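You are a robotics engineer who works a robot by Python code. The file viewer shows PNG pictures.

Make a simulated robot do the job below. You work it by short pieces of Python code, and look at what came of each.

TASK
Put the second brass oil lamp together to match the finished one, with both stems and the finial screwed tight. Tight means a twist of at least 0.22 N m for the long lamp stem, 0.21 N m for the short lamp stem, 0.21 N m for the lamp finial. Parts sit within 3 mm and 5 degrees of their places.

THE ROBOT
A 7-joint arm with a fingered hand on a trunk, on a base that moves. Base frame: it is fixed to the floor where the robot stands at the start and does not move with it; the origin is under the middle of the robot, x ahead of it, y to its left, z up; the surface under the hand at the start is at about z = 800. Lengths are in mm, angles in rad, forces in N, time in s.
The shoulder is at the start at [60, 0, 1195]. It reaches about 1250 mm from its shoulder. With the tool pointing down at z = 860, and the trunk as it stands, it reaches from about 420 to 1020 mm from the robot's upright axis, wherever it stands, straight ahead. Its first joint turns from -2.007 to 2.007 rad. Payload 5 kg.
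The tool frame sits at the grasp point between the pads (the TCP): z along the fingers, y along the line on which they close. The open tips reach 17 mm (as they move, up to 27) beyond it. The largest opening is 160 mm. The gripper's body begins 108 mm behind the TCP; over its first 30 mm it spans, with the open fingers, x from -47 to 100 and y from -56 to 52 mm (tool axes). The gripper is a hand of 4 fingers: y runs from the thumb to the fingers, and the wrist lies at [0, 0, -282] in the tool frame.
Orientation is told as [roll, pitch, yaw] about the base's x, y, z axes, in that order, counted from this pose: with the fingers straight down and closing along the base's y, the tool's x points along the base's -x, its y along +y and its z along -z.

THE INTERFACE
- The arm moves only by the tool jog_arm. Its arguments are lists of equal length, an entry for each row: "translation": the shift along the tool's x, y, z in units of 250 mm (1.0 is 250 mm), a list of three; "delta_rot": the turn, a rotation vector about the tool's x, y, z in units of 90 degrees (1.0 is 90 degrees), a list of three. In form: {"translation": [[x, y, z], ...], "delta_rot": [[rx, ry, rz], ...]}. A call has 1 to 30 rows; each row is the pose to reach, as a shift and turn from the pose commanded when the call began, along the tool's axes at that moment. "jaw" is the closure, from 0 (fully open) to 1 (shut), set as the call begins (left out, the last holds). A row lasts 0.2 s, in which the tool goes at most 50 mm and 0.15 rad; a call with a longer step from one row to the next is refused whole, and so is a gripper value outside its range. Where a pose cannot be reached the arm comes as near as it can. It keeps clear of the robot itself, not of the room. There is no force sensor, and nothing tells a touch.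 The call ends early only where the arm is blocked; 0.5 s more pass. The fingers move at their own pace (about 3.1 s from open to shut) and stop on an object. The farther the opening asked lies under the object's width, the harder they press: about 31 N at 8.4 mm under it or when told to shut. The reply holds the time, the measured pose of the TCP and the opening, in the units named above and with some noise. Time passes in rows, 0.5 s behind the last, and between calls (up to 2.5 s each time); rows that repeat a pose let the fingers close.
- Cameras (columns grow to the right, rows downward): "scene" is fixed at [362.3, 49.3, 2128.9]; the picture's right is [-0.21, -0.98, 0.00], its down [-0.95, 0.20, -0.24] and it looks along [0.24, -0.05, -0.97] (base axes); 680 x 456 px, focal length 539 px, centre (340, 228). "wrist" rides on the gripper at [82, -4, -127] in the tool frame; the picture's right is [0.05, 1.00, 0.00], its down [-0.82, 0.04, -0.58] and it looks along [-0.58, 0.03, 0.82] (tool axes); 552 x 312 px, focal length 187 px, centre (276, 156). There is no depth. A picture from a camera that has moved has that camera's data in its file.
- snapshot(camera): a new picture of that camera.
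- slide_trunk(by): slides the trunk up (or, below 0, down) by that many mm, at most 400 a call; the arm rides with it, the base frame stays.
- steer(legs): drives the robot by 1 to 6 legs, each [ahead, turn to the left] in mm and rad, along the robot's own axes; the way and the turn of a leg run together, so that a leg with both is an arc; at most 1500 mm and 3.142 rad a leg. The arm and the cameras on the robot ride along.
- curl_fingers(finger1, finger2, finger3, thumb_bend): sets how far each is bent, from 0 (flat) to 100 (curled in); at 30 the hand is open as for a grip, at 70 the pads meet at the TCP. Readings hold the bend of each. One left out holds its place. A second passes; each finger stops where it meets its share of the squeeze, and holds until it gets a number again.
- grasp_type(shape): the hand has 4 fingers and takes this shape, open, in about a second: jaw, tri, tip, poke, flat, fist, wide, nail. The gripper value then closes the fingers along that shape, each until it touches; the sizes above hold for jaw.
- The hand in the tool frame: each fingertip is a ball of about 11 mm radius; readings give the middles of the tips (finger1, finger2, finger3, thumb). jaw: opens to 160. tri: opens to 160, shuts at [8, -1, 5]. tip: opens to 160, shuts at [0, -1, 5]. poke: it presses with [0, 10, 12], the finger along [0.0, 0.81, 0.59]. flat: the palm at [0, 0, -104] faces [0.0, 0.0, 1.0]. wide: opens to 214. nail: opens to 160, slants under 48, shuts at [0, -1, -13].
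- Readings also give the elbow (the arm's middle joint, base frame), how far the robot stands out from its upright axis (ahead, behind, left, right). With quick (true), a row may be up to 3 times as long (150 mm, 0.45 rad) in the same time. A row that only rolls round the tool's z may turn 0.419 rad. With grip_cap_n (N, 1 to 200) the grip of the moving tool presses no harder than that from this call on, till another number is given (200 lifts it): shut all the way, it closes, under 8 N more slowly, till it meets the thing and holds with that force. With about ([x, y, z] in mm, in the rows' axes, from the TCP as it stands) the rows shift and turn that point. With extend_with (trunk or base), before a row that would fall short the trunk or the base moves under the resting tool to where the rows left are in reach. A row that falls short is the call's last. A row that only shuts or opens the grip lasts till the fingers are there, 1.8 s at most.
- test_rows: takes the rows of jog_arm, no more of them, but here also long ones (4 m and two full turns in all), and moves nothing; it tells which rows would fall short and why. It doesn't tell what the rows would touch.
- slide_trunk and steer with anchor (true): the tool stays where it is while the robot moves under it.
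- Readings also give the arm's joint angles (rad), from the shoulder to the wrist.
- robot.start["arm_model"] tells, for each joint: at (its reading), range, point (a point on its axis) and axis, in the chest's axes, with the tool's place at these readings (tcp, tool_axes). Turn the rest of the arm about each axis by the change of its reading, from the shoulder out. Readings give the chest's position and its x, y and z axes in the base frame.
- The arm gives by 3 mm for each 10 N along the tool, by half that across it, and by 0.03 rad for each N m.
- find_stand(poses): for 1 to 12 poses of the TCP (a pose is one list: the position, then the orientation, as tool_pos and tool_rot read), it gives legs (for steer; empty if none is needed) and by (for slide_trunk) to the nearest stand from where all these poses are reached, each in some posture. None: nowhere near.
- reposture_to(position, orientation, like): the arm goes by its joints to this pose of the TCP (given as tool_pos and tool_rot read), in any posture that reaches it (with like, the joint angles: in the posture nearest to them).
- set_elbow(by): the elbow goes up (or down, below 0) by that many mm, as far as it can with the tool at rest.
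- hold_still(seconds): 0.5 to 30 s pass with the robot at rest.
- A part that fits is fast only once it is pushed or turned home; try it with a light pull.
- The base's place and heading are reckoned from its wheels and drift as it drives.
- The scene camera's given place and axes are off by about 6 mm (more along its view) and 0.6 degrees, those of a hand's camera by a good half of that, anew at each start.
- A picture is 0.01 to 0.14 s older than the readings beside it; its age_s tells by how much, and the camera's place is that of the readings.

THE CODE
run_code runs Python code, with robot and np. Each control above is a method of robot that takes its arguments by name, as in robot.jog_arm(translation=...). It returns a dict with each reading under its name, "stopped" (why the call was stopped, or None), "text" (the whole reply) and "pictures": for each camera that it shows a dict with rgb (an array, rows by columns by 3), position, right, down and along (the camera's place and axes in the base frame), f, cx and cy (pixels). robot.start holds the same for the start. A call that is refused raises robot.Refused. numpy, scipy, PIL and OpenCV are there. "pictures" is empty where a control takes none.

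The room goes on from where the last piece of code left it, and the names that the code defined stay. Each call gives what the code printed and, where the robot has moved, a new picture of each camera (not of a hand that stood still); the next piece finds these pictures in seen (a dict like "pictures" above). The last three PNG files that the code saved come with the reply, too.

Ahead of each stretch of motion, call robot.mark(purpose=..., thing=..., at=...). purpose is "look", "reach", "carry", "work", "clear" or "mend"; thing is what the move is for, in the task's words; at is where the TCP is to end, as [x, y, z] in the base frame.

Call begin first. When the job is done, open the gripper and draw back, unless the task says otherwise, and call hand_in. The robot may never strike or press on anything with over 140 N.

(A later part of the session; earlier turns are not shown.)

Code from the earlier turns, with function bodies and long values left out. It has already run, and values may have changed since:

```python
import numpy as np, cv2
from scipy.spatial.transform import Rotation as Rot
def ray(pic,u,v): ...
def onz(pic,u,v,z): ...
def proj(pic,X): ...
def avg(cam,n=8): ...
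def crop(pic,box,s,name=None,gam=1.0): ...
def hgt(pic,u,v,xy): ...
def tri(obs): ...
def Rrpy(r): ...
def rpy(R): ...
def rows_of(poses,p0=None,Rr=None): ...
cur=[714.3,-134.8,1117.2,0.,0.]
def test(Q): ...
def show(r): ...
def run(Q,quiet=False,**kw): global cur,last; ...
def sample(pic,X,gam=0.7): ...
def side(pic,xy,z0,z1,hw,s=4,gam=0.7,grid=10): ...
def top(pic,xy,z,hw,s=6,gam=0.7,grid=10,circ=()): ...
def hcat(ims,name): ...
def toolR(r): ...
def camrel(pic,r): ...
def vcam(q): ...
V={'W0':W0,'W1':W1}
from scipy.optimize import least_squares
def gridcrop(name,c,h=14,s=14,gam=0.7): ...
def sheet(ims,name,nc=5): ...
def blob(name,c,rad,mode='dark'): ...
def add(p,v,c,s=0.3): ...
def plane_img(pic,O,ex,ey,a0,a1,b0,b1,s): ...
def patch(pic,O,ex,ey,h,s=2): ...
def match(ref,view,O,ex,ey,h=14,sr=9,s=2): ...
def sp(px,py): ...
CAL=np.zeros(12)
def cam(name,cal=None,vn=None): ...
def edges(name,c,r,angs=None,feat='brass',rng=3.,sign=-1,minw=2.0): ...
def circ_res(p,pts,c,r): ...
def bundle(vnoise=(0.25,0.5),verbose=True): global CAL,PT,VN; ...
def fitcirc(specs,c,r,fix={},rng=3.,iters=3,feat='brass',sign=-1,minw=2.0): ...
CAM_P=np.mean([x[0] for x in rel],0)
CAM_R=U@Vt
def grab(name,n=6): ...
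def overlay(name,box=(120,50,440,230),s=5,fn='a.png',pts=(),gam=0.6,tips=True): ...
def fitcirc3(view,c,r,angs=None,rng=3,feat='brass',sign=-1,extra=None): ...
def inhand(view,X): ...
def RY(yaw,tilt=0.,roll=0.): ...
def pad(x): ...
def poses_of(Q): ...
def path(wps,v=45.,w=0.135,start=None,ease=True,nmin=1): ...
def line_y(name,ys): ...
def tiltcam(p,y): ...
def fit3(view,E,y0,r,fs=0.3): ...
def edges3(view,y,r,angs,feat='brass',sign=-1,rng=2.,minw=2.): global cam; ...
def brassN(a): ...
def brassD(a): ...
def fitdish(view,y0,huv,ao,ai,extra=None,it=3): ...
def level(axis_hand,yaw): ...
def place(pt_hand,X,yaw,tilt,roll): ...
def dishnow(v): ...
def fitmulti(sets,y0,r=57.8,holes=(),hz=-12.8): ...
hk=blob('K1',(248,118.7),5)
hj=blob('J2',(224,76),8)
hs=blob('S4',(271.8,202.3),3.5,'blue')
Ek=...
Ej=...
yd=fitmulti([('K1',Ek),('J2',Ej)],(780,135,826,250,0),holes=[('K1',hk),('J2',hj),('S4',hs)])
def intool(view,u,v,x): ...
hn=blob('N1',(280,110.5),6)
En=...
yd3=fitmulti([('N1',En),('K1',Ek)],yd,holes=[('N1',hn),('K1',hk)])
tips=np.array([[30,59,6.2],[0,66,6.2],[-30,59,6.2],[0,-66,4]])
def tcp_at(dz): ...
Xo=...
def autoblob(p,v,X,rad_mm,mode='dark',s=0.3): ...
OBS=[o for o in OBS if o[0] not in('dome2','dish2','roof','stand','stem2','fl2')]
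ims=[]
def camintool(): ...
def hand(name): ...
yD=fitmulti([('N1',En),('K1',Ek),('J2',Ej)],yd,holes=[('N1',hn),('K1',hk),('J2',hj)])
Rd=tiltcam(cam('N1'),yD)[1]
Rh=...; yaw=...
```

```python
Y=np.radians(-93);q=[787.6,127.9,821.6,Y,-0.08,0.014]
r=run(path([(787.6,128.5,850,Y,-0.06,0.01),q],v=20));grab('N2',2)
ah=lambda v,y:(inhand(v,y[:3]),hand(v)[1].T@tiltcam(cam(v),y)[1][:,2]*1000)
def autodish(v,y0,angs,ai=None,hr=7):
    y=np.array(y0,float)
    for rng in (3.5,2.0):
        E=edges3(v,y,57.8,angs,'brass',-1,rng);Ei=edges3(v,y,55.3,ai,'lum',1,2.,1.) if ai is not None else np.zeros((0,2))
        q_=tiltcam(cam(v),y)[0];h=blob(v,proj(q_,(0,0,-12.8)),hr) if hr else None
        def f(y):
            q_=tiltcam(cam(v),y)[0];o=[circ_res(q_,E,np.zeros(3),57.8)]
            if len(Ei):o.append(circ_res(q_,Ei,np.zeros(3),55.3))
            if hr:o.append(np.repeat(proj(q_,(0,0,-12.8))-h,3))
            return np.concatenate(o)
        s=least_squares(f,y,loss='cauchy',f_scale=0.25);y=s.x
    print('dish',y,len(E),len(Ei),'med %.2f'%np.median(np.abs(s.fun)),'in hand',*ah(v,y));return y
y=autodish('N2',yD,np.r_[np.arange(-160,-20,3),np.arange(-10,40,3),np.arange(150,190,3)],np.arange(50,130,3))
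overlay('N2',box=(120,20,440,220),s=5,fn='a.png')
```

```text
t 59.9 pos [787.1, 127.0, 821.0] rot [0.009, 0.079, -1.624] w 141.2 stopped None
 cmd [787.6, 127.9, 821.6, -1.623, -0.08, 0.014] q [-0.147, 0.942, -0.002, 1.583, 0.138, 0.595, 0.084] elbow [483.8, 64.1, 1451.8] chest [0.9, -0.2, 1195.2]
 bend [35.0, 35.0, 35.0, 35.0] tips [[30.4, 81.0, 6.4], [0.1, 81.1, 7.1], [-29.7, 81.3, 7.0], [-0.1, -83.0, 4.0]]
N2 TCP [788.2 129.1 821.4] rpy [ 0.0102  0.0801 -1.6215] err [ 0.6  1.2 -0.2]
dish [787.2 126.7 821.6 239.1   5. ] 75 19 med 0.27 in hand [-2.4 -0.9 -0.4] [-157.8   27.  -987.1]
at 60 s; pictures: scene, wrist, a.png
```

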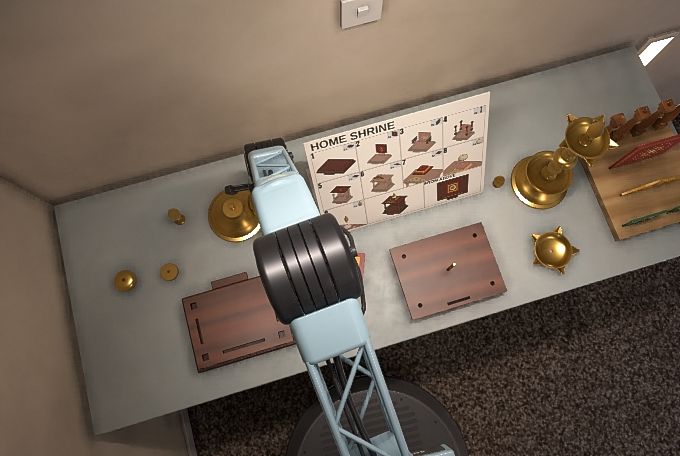

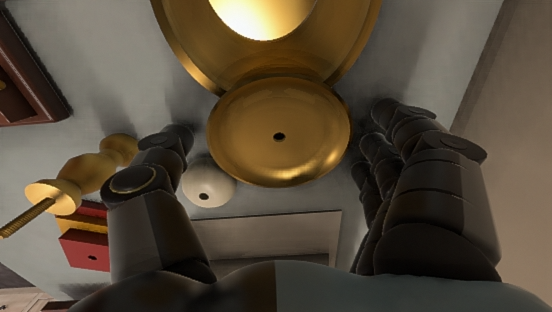

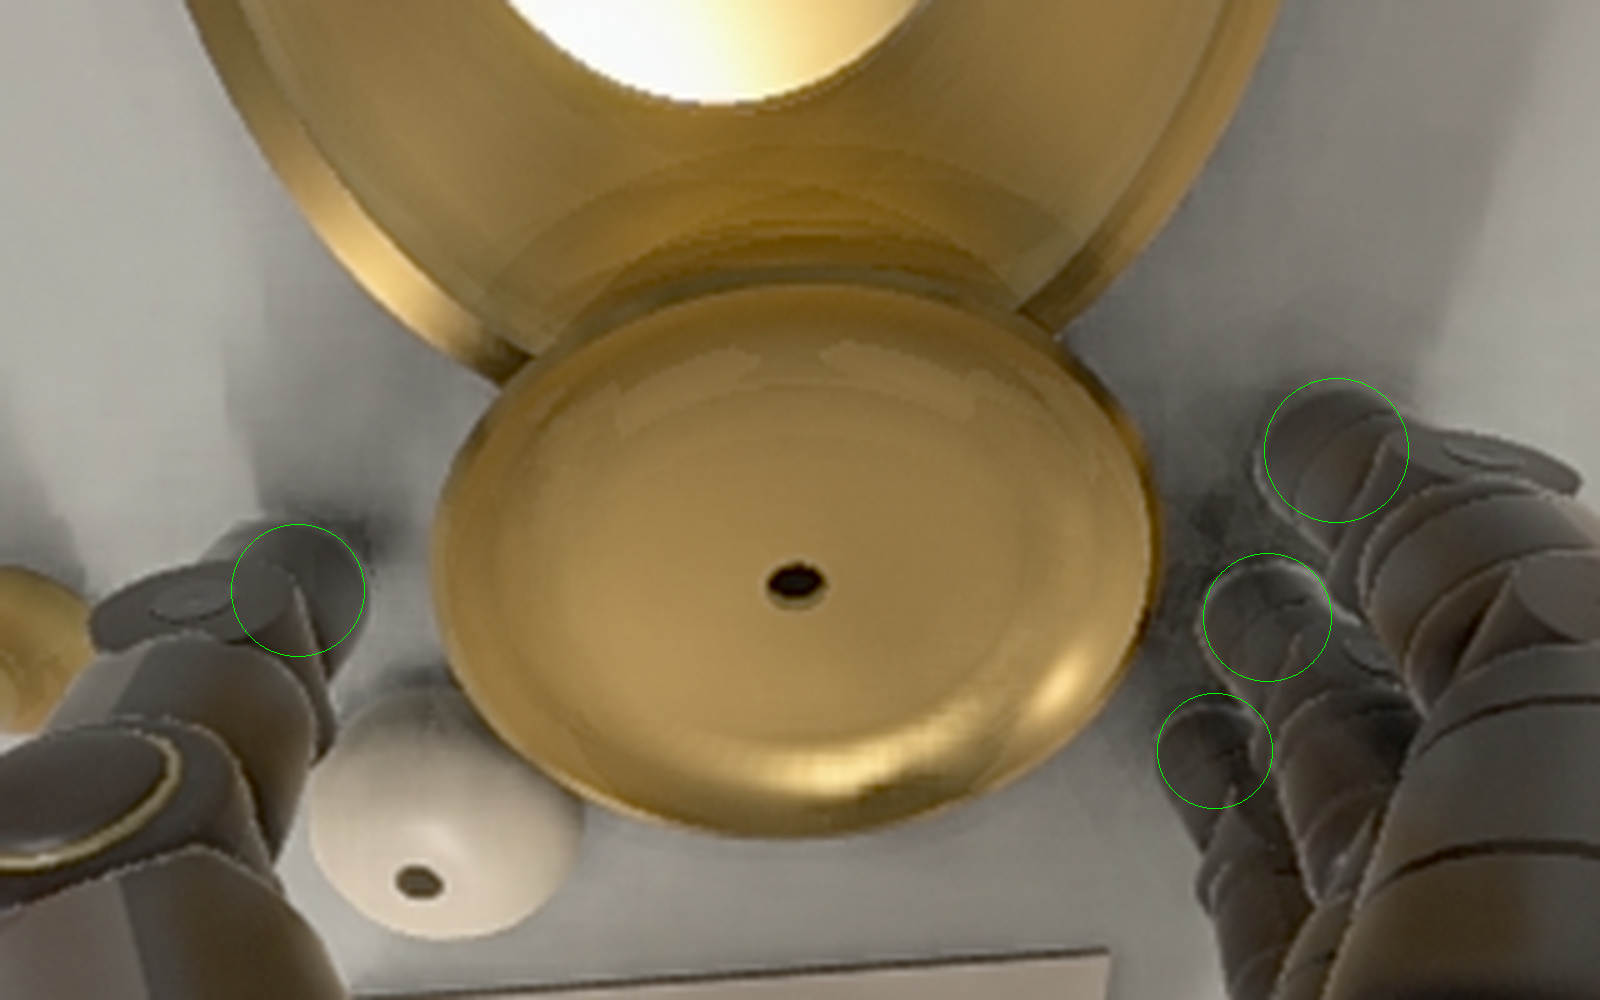

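```python
CAM_P=CAM_P+np.array([1.2,0,0])
q=[787.6,127.4,820.4,Y,-0.08,0.014]
r=run([q]*12,jaw=1.0,grip_cap_n=15);grab('N3',2)
y=autodish('N3',yD,np.r_[np.arange(-150,-35,3)],np.arange(40,140,3))
overlay('N3',box=(120,20,440,220),s=5,fn='a.png')
```

```text
t 62.4 pos [785.8, 126.8, 820.8] rot [0.015, 0.075, -1.622] w 98.9 stopped None
 cmd [787.6, 127.4, 820.4, -1.623, -0.08, 0.014] q [-0.148, 0.942, -0.005, 1.588, 0.136, 0.586, 0.086] elbow [483.5, 63.5, 1454.7] chest [0.9, -0.4, 1195.2]
 bend [48.0, 43.0, 46.0, 45.0] tips [[30.1, 55.1, 5.7], [-0.3, 64.7, 6.6], [-30.2, 57.6, 6.1], [0.3, -63.8, 3.3]]
N3 TCP [788.1 125.9 821.1] rpy [ 0.014   0.0754 -1.6227] err [ 0.5 -1.5  0.7]
dish [788.8 126.1 825.3 263.5  -8.4] 39 17 med 0.19 in hand [ 0.6  0.7 -4.2] [-187.1   19.  -982.2]
at 62 s; pictures: scene, wrist, a.png
```

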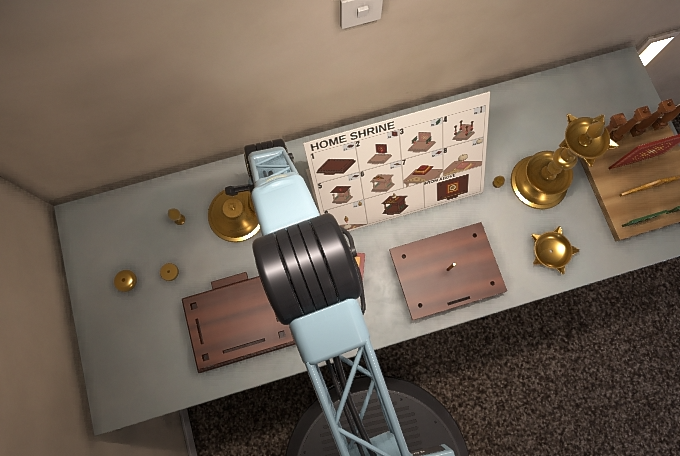

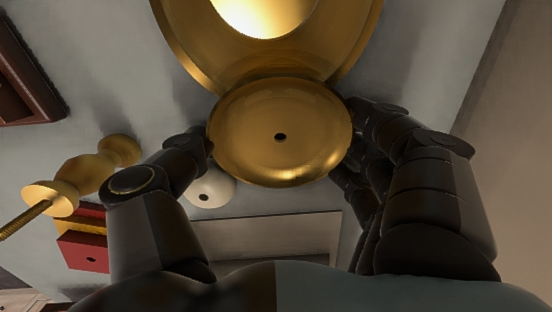

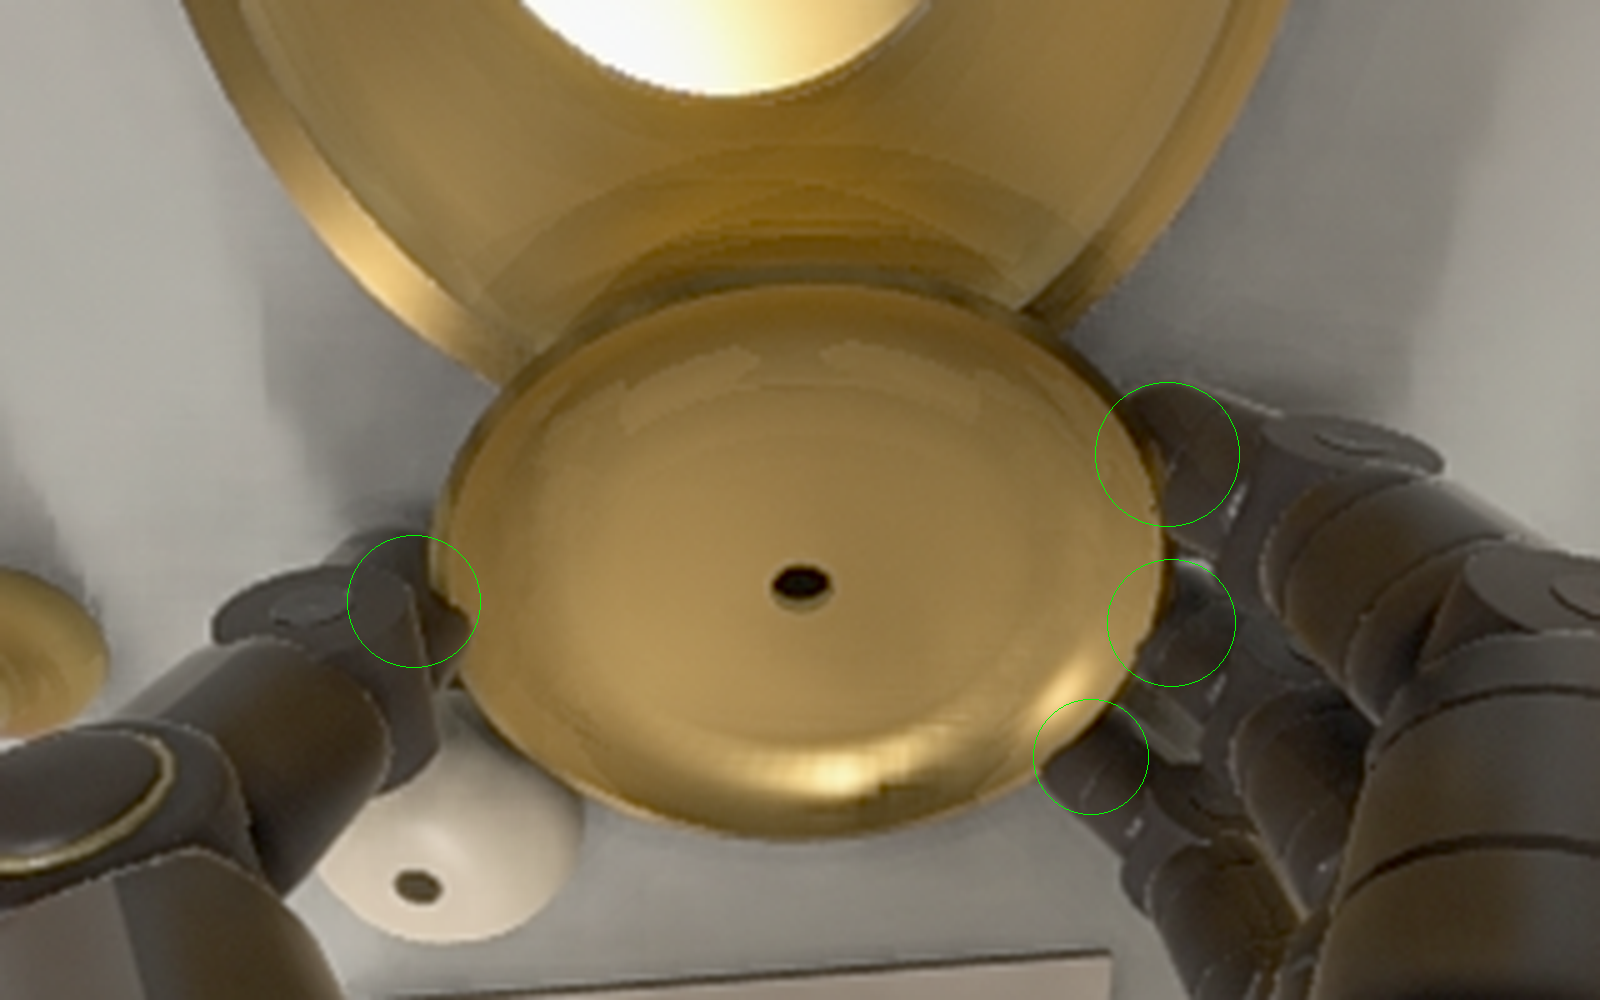

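```python
robot.mark(purpose="carry",thing="lamp drip dish",at=[780,224,872])
r=run([[787.6,127.4+dy,820.4+dz,Y,-0.08,0.014] for dy,dz in((0,2),(0,6),(0.3,11),(1,17))]);grab('N4',2)
tp,R=hand('N4');y0=np.r_[tp+R@np.array([0.5,0.7,-3.5]),245,0]
y=autodish('N4',y0,np.r_[np.arange(-150,-35,3)],np.arange(40,140,3))
print(blob('N3',(280,136),7),blob('N4',(280,136),7))
overlay('N4',box=(120,20,440,220),s=5,fn='a.png')
```

```text
t 63.6 pos [787.7, 128.7, 838.0] rot [0.01, 0.08, -1.624] w 98.0 stopped None
 cmd [787.6, 128.4, 837.4, -1.623, -0.08, 0.014] q [-0.15, 0.92, -0.005, 1.587, 0.136, 0.614, 0.089] elbow [480.1, 63.0, 1463.8] chest [1.1, -0.4, 1195.2]
 bend [48.0, 43.0, 47.0, 45.0] tips [[30.1, 55.1, 5.7], [-0.3, 64.7, 6.6], [-30.3, 56.9, 5.8], [0.3, -63.8, 3.3]]
N4 TCP [788.7 129.  836.9] rpy [ 0.0099  0.0777 -1.6228] err [ 1.1  0.6 -0.5]
dish [789.6 129.1 840.7 262.6   0. ] 38 19 med 0.17 in hand [ 0.5  1.  -3.8] [-183.5   23.2 -982.7]
[279.7 136.6] [279.8 136.7]
at 64 s; pictures: scene, wrist, a.png
```

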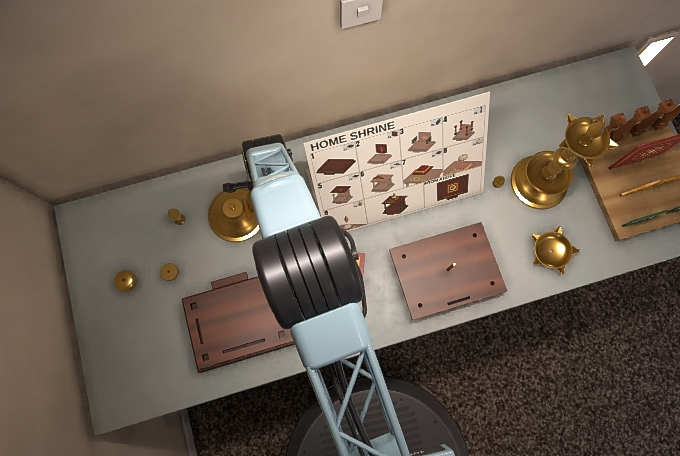

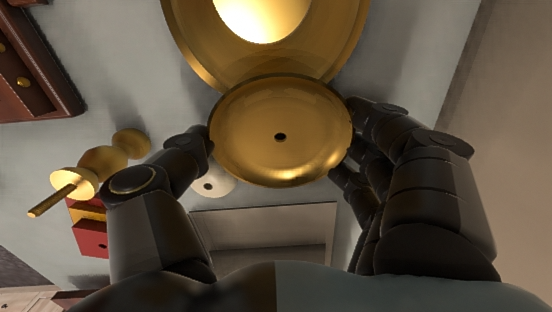

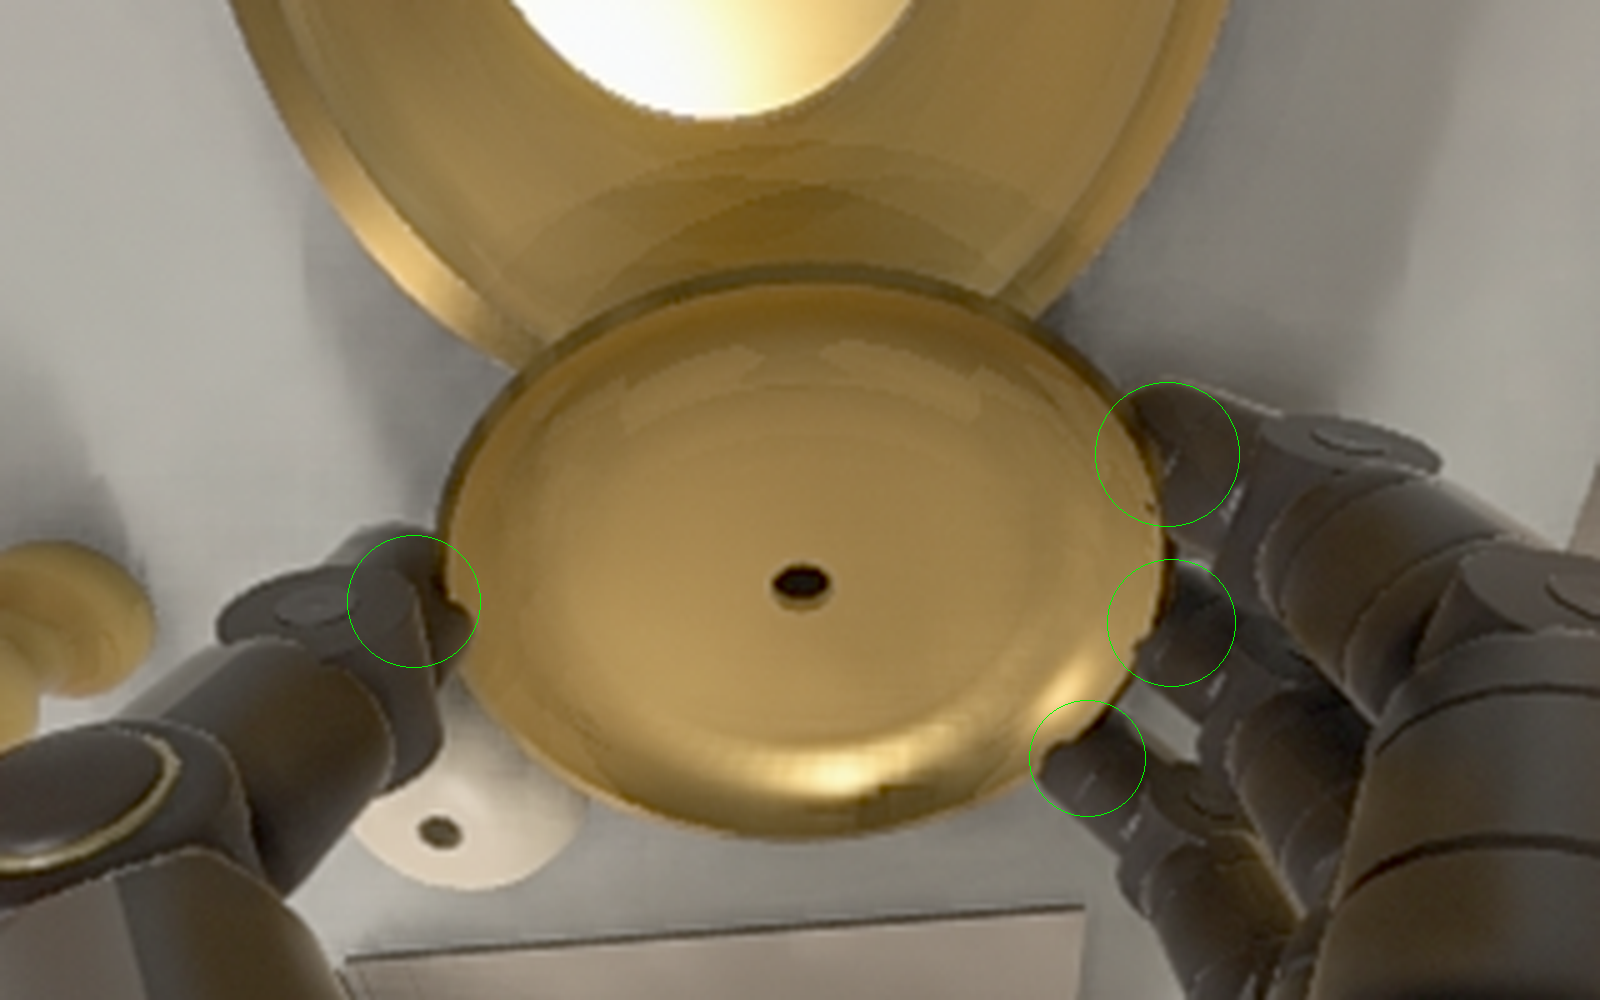

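```python
def autodish(v,y0,sets,huv=None,hw=3):
    y=np.array(y0,float)
    for rng in (3.,1.6,1.6):
        Es=[(edges3(v,y,r_,an,ft,sg,rng,1.),r_) for r_,an,ft,sg in sets];Es=[e for e in Es if len(e[0])]
        def f(y):
            q_=tiltcam(cam(v),y)[0];o=[circ_res(q_,E,np.zeros(3),r_) for E,r_ in Es]
            if huv is not None:o.append(np.repeat(proj(q_,(0,0,-12.8))-huv,hw))
            return np.concatenate(o)
        s=least_squares(f,y,loss='cauchy',f_scale=0.25);y=s.x
    print('dish',y,[len(e[0]) for e in Es],'med %.2f'%np.median(np.abs(s.fun)),'in hand',*ah(v,y));return y
y=autodish('N4',y,[(57.8,np.arange(-150,-35,3),'brass',-1),(55.3,np.arange(20,170,3),'lum',-1),(57.8,np.arange(50,130,3),'lum',1)],blob('N4',(280,136),7))
Rm=tiltcam(cam('N4'),y)[1];DH=inhand('N4',y[:3]-14*Rm[:,2]);DA=hand('N4')[1].T@Rm[:,2]
# stud top
print(tri([(cam('B'),140+607/5-.5,40+536/5-.5),(cam('K1'),130+916/5-.5,20+420/5-.5)]),hgt(cam('B'),140+607/5-.5,40+536/5-.5,(780.2,223.6)),hgt(cam('K1'),130+916/5-.5,20+420/5-.5,(780.1,223.6)))
STUD=np.array([780.3,223.8,877.3])
ti,ro=level(DA,Y);q=place(DH,(780.3-0.7,223.8,882.3),Y,ti,ro);print(DH,ti,ro,np.round(q,3))
Q=path([place(DH,(788,138,872),Y,ti*.2,ro),place(DH,(784,180,893),Y,ti*.8,ro),place(DH,(780,218,891),Y,ti,ro),q],v=26,w=0.09)
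print(np.array([x[:3]+RY(*x[3:])@DH for x in Q]))
r=run(Q);grab('P1',3)
overlay('P1',box=(120,0,440,200),s=5,fn='a.png')
hcat([top(cam('P1'),STUD[:2],883,15,20,circ=[5.2],grid=5,gam=.5),top(cam('P1'),STUD[:2],877.3,15,20,circ=[3.7],grid=5,gam=.4)],'b.png')
```

```text
dish [789.6 130.5 841.2 245.3  -2. ] [38, 50, 27] med 0.10 in hand [ 1.9  0.8 -4.2] [-166.6   20.4 -985.8]
(array([773.5, 223.8, 886.9]), [[-0.4, -0.1], [0.4, -0.1]]) [780.2 224.2 876.6] [780.  224.1 870.6]
[4.2 0.5 9.6] 0.16736508023261315 0.020679821002559242 [778.7 221.3 892.5  -1.6   0.2   0. ]
[[788.5 133.5 841.8]
 [788.2 136.5 866.3]
 [786.7 151.3 884.4]
 [784.6 174.3 892.6]
 [781.9 198.9 892.6]
 [779.9 218.7 890.8]
 [779.6 223.8 882.3]]
t 65.5 pos [778.1, 221.9, 891.7] rot [0.018, -0.17, -1.623] w 97.9 stopped None
 cmd [778.721, 221.286, 892.452, -1.623, 0.167, 0.021] q [-0.492, 0.902, -0.204, 1.492, -0.002, 0.81, 0.414] elbow [432.0, 189.4, 1469.1] chest [0.9, -0.4, 1195.2]
 bend [48.0, 43.0, 47.0, 45.0] tips [[30.1, 55.1, 5.7], [-0.3, 64.7, 6.6], [-30.3, 56.9, 5.8], [0.3, -63.8, 3.3]]
P1 TCP [778.9 220.2 892.7] rpy [ 0.0165 -0.1691 -1.6221] err [ 0.2 -1.1  0.3]
at 65 s; pictures: scene, wrist, a.png, b.png
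```

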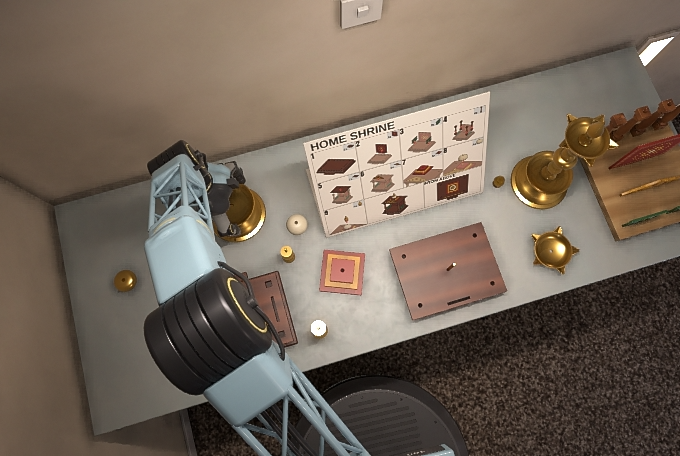

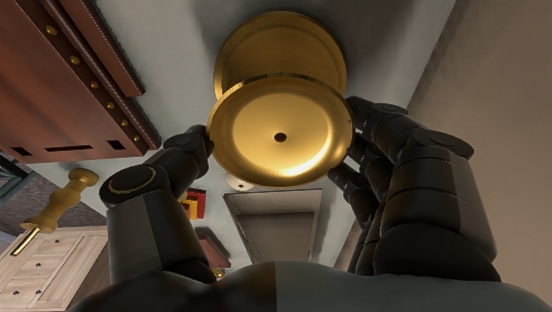

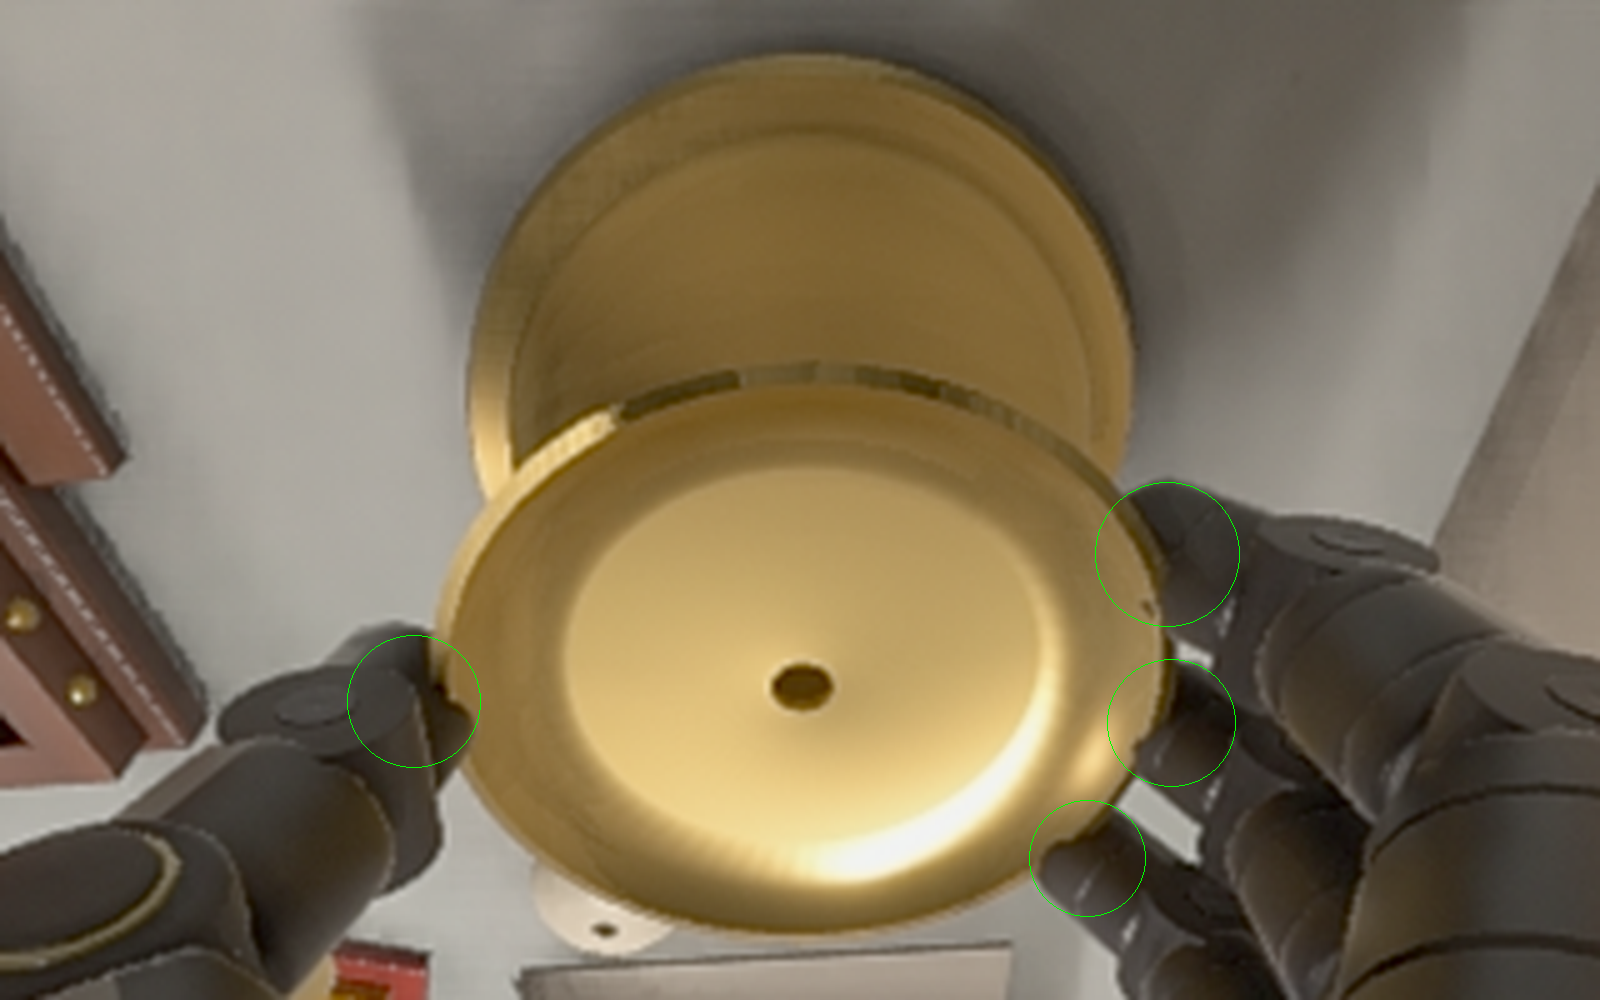

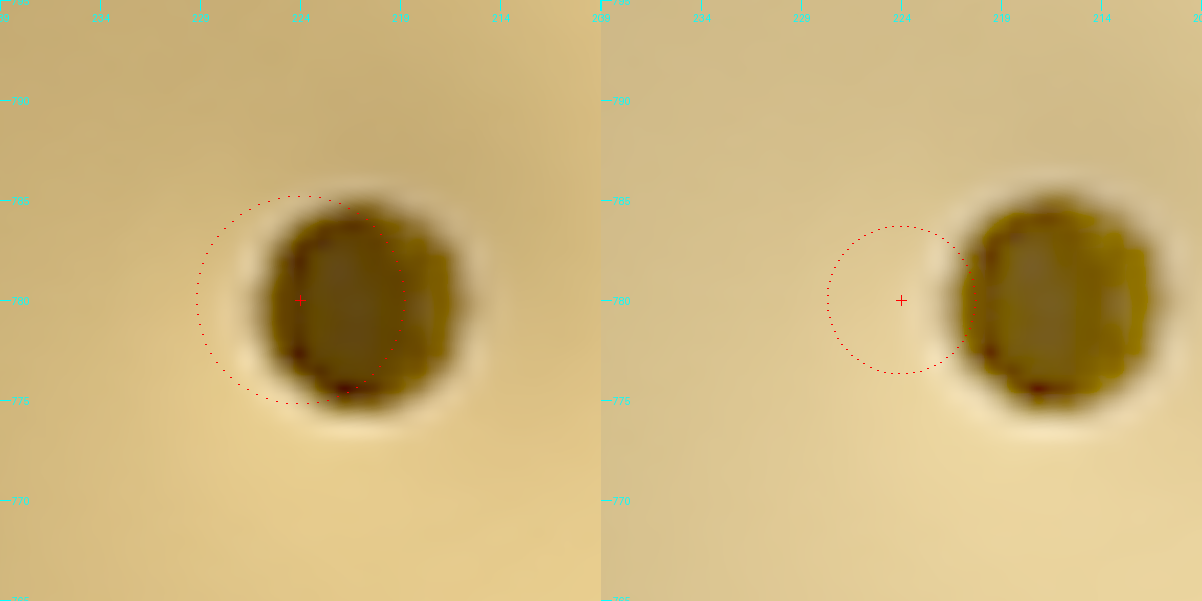

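```python
bt=fitcirc([('K1',np.arange(0,360,5)),('N1',np.arange(-170,-10,4)),('N2',np.arange(-150,-30,4))],(780.3,223.8,858),24.7,feat='lum',sign=0,minw=1.0,rng=2)
bt=fitcirc([('N1',np.arange(-170,-10,4)),('N2',np.arange(-150,-30,4)),('N4',np.arange(-150,-30,4)),('M1',np.arange(-150,-30,4)),('M2',np.arange(-150,-30,4))],(780.3,223.8,858),24.7,feat='lum',sign=-1,minw=3.0,rng=3)
for v,an in (('P1',np.arange(20,160,3)),('K1',np.arange(150,260,3)),('K1',np.arange(20,160,3))):
    print(v);fitcirc([(v,an)],(780.3,223.8,814),63.43,fix={2:814,3:63.43},feat='lum',sign=1,minw=1)
print('outer');fitcirc([('P1',np.arange(5,175,3))],(780.3,223.8,803),72.6,fix={0:780.3,1:223.8})
fitcirc([('P1',np.arange(5,175,3))],(780.3,223.8,803),72.6,fix={2:802})
y=autodish('P1',np.r_[hand('P1')[0]+hand('P1')[1]@(DH+14*DA),0,0],[(57.8,np.arange(-150,-35,3),'brass',-1),(55.3,np.arange(20,115,3),'lum',-1),(57.8,np.arange(95,115,3),'lum',1),(57.8,np.arange(120,150,3),'lum',-1)],blob('P1',(280,137),8)-(0,0.7))
hcat([top(cam(v),(780.3,223.8),z,32,8,circ=[24.7,4.7]) for v,z in(('A',858.5),('B',858.5),('K1',858.5))],'a.png')
hcat([top(cam(v),(780.3,223.8),z,16,14,circ=[3.7],grid=5) for v,z in(('A',876),('B',876),('K1',876),('S0',876))],'b.png')
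hcat([top(cam('P1'),(780.3,223.8),z,85,5,circ=c_) for z,c_ in((802,[72.6]),(814,[63.4]))],'c.png')
```

```text
circle [780.43 223.97 856.4   24.95] n [69, 39, 5] med res 0.28
circle [780.44 223.86 858.54  24.66] n [39, 3, 4, 9, 1] med res 0.10
P1
circle [781.37 226.29 814.    63.43] n [39] med res 0.28
K1
circle [779.72 223.96 814.    63.43] n [34] med res 0.10
K1
circle [781.42 226.84 814.    63.43] n [33] med res 0.34
outer
circle [780.3  223.8  800.45  73.26] n [49] med res 0.47
circle [781.34 223.09 802.    74.27] n [52] med res 0.27
dish [779.9 222.7 896.5  -2.   -0. ] [38, 32, 7, 7] med 0.11 in hand [ 1.9  0.9 -4.1] [-166.3   16.1 -985.9]
at 65 s; pictures: a.png, b.png, c.png
```

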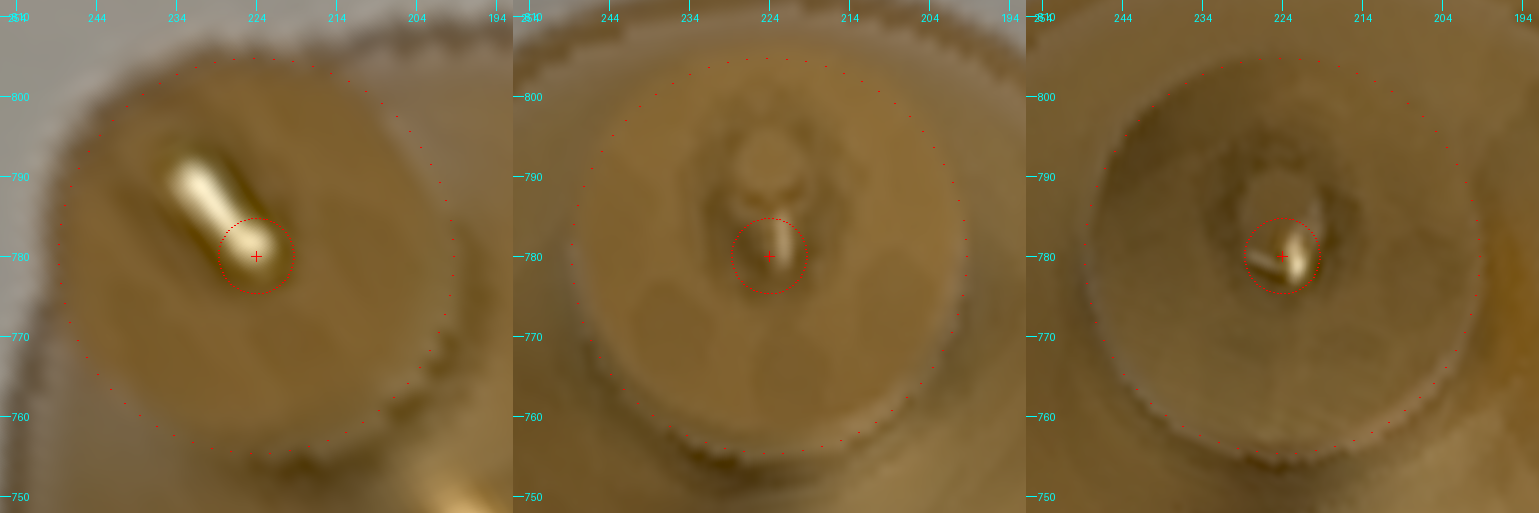

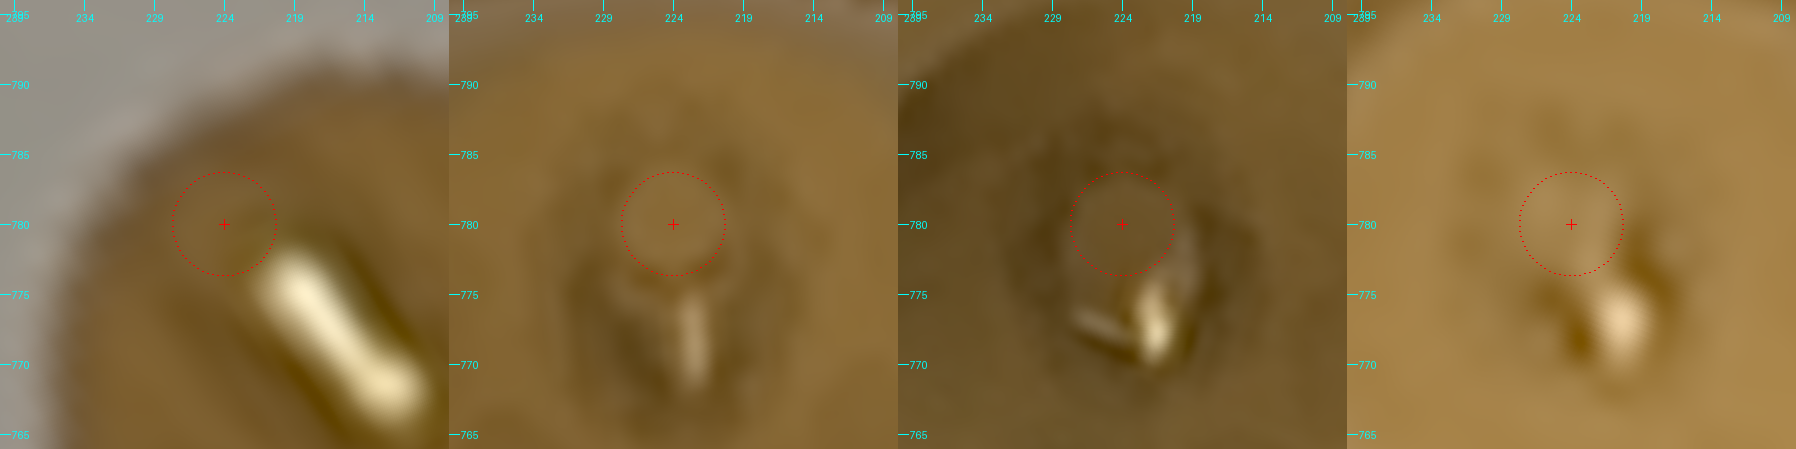

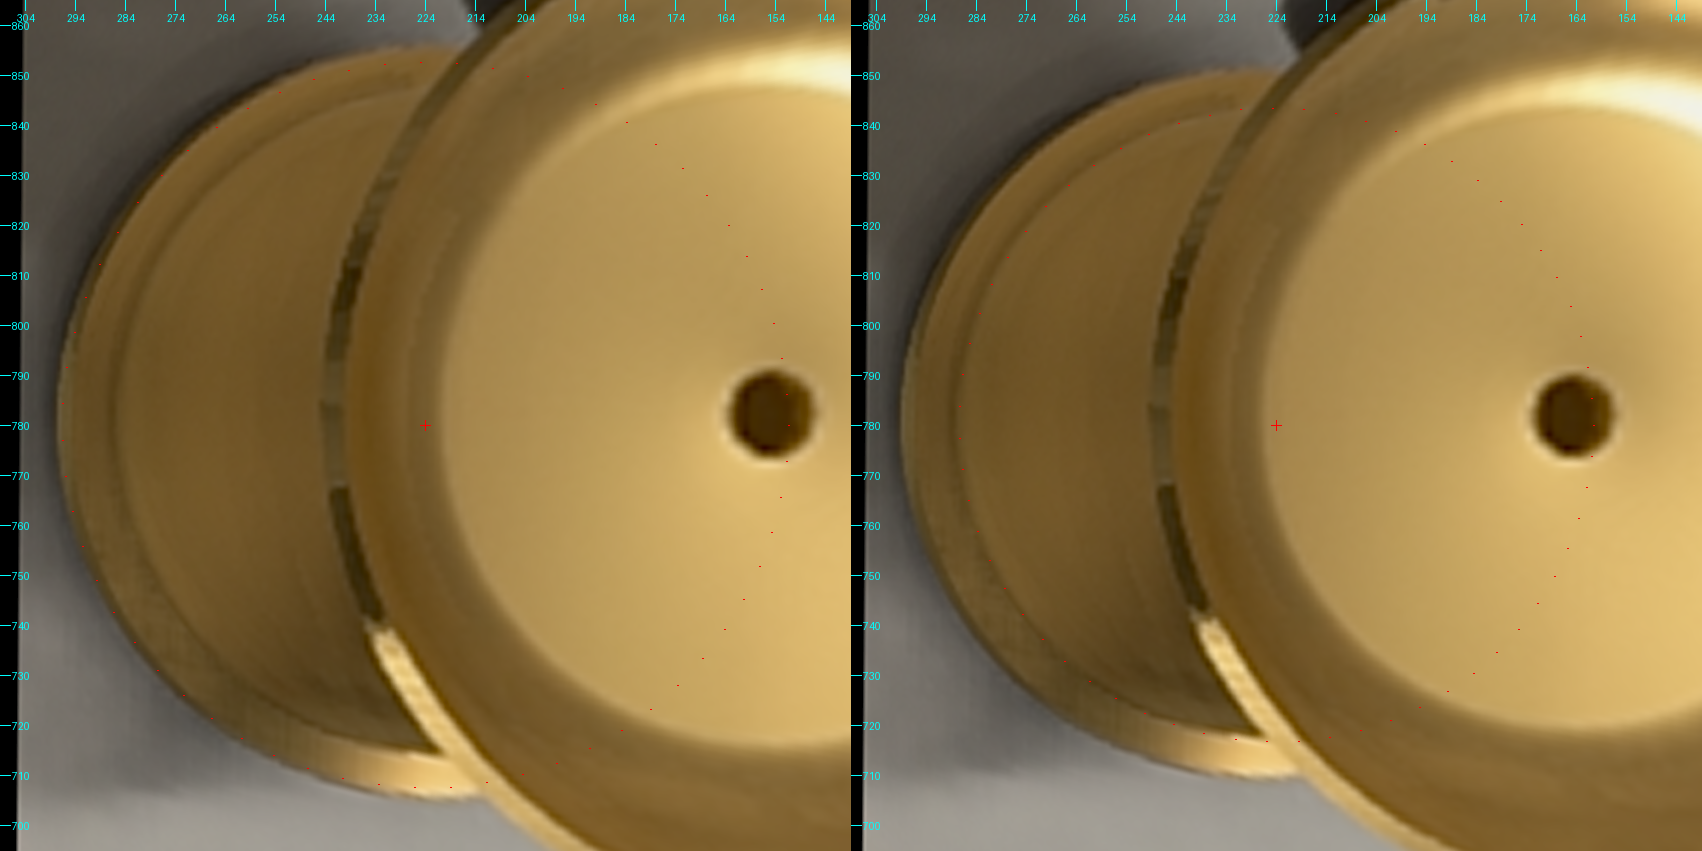

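```python
def rays(p,pts): return p['along']+((pts[:,0]-p['cx'])/p['f'])[:,None]*p['right']+((pts[:,1]-p['cy'])/p['f'])[:,None]*p['down']
def sil_res(p,pts,xy,prof):
    d=rays(p,pts);o=[]
    for z,r_ in prof:
        X=p['position']+d*((z-p['position'][2])/d[:,2])[:,None];o.append(np.hypot(X[:,0]-xy[0],X[:,1]-xy[1])-r_)
    return np.min(o,0)
EB={v:edges(v,(780.3,223.8,806),72.8,an,'brass',3.0,-1,3.0) for v,an in(('K1',np.arange(-35,228,3)),('P1',np.arange(3,182,2)),('N1',np.r_[np.arange(-190,-130,3),np.arange(-40,10,3)]),('B',np.arange(0,360,4)),('A',np.r_[np.arange(-90,15,4),np.arange(85,270,4)]),('I1',np.arange(120,250,3)))}
vs=list(EB)
def f(x):
    prof=[(801.5,x[0]),(x[1],x[2])]
    return np.concatenate([sil_res(cam(v),EB[v],x[3+2*i:5+2*i],prof) for i,v in enumerate(vs)])
s=least_squares(f,np.r_[72.8,808,72.6,np.tile([780.3,223.8],len(vs))],loss='cauchy',f_scale=0.3)
with np.printoptions(precision=2):print(s.x[:3],{v:s.x[3+2*i:5+2*i] for i,v in enumerate(vs)},np.median(np.abs(s.fun)))
BPROF=[(801.5,s.x[0]),(s.x[1],s.x[2])]
def findbase(v,angs,xy=(780.3,223.8)):
    E=edges(v,(*xy,806),72.8,angs,'brass',3.0,-1,3.0);s=least_squares(lambda x:sil_res(cam(v),E,x,BPROF),xy,loss='cauchy',f_scale=0.3)
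    print('base in',v,np.round(s.x,2).tolist(),len(E),'med %.2f'%np.median(np.abs(s.fun)));return s.x
c=cam('P1');uv=blob('P1',proj(c,PT['dome2']),3.5);print('dome',uv,proj(c,PT['dome2']),'stand',np.array([120+1012/5-.5,943/5-.5]),proj(c,PT['stand']))
Rm=tiltcam(c,y)[1];print('bottom',y[:3]-14*Rm[:,2])
```

```text
[ 74.21 802.98  73.99] {'K1': array([782.  , 224.01]), 'P1': array([781.16, 223.03]), 'N1': array([780.68, 222.95]), 'B': array([783.43, 224.1 ]), 'A': array([784.56, 228.3 ]), 'I1': array([782.37, 224.41])} 0.27816707534317686
dome [240.5 185.6] [240.  185.6] stand [321.9 188.1] [321.4 188.2]
bottom [779.9 222.7 882.5]
at 65 s; pictures: none, as the robot has not moved
```

```python
BPROF=[(801.5,73.1),(807,73.1),(814,64.5)]
for v,an in(('K1',np.arange(-35,228,3)),('B',np.arange(0,360,4)),('P1',np.arange(3,182,2))):findbase(v,an)
def shift(dx,dy,dz,base=None):
    q=list(cur if base is None else base);q[0]+=dx;q[1]+=dy;q[2]+=dz;return q
r=run([shift(1.3,1.3,-2.5),shift(1.3,1.3,-5)]);grab('P2',3)
def dishP(v):
    y=autodish(v,np.r_[hand(v)[0]+hand(v)[1]@(DH+14*DA),0,0],[(57.8,np.arange(-150,-35,3),'brass',-1),(55.3,np.arange(20,115,3),'lum',-1),(57.8,np.arange(95,115,3),'lum',1),(57.8,np.arange(120,150,3),'lum',-1)],None)
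    print('bottom',y[:3]-14*tiltcam(cam(v),y)[1][:,2],'by rigid grip',hand(v)[0]+hand(v)[1]@DH);return findbase(v,np.arange(3,182,2))
b=dishP('P2')
hcat([top(cam('P2'),b,879.5,15,20,circ=[5.2],grid=5,gam=.5),top(cam('P2'),b,876,15,20,circ=[3.7],grid=5,gam=.4)],'b.png')
```

```text
base in K1 [780.61, 223.73] 88 med 0.24
base in B [781.33, 224.11] 90 med 0.32
base in P1 [781.05, 224.13] 90 med 0.23
t 66.2 pos [779.8, 221.7, 887.3] rot [0.016, -0.168, -1.623] w 97.9 stopped None
 cmd [780.021, 222.586, 887.452, -1.623, 0.167, 0.021] q [-0.49, 0.913, -0.202, 1.484, 0.0, 0.808, 0.412] elbow [435.2, 193.2, 1465.6] chest [1.0, -0.3, 1195.2]
 bend [48.0, 43.0, 47.0, 45.0] tips [[30.1, 55.1, 5.7], [-0.3, 64.7, 6.6], [-30.3, 56.9, 5.8], [0.3, -63.8, 3.3]]
P2 TCP [782.1 221.9 887.2] rpy [ 0.0172 -0.1701 -1.6215] err [ 2.1 -0.7 -0.2]
dish [783.  224.5 891.2  -1.4   1.2] [38, 32, 7, 8] med 0.11 in hand [ 1.9  0.8 -4.3] [-167.9   18.1 -985.6]
bottom [782.9 224.5 877.2] by rigid grip [782.9 224.4 877.1]
base in P2 [782.19, 224.6] 77 med 0.40
at 66 s; pictures: scene, wrist, b.png
```

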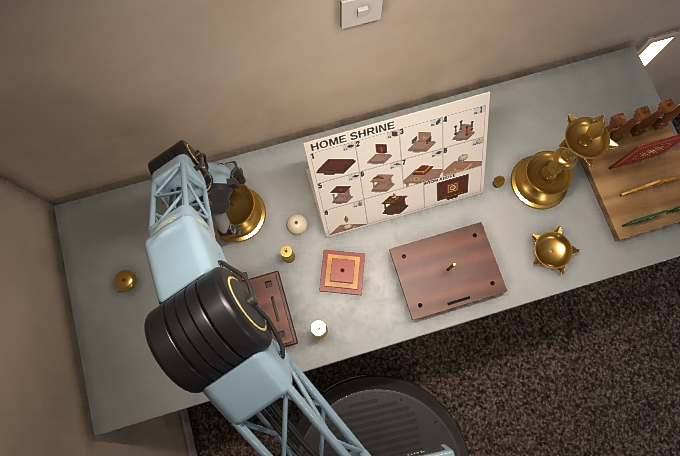

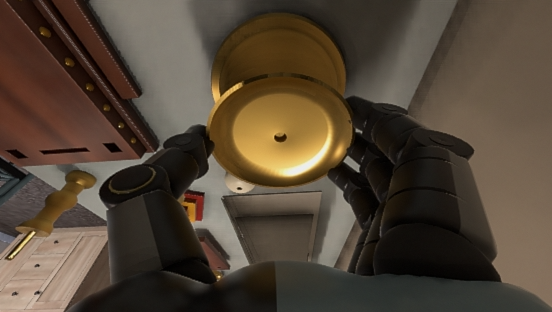

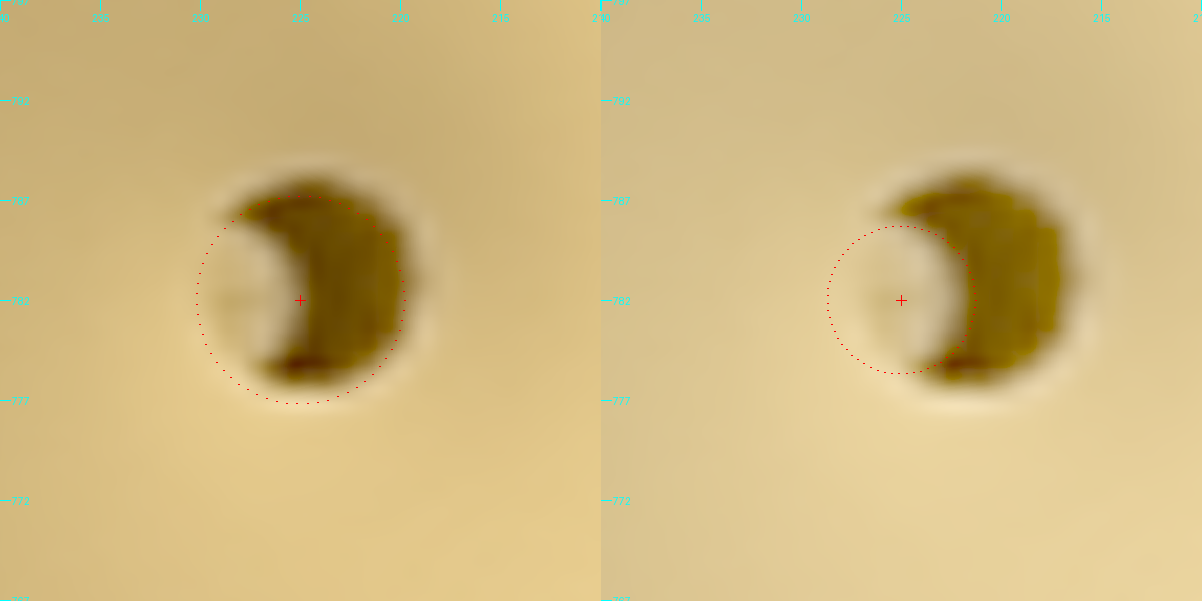

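```python
r=run([shift(-0.9,0.5,-0.3),shift(-0.9,0.5,-1.8),shift(-0.9,0.5,-3.8)]);grab('P3',3)
b=dishP('P3')
hcat([top(cam('P3'),b,876,15,20,circ=[3.7,5.2],grid=5,gam=.6),overlay('P3',box=(180,60,380,200),s=4,fn=None)],'b.png')
```

```text
t 67.2 pos [778.3, 222.5, 882.6] rot [0.016, -0.168, -1.623] w 97.6 stopped None
 cmd [779.121, 223.086, 883.652, -1.623, 0.167, 0.021] q [-0.49, 0.916, -0.202, 1.487, 0.0, 0.801, 0.414] elbow [438.1, 188.2, 1469.5] chest [1.1, -0.2, 1195.2]
 bend [48.0, 43.0, 47.0, 45.0] tips [[30.5, 54.4, 6.5], [-0.3, 64.7, 6.6], [-30.3, 56.9, 5.8], [0.3, -63.8, 3.3]]
P3 TCP [780.2 222.8 882.9] rpy [ 0.0173 -0.1682 -1.6229] err [ 1.  -0.3 -0.7]
dish [781.1 225.4 887.   11.4  -3.7] [38, 23, 1, 6] med 0.11 in hand [ 1.9  0.9 -4.4] [-178.8   13.9 -983.8]
bottom [781.2 225.5 873. ] by rigid grip [781.  225.3 872.8]
base in P3 [781.27, 224.81] 74 med 0.28
at 67 s; pictures: scene, wrist, b.png
```

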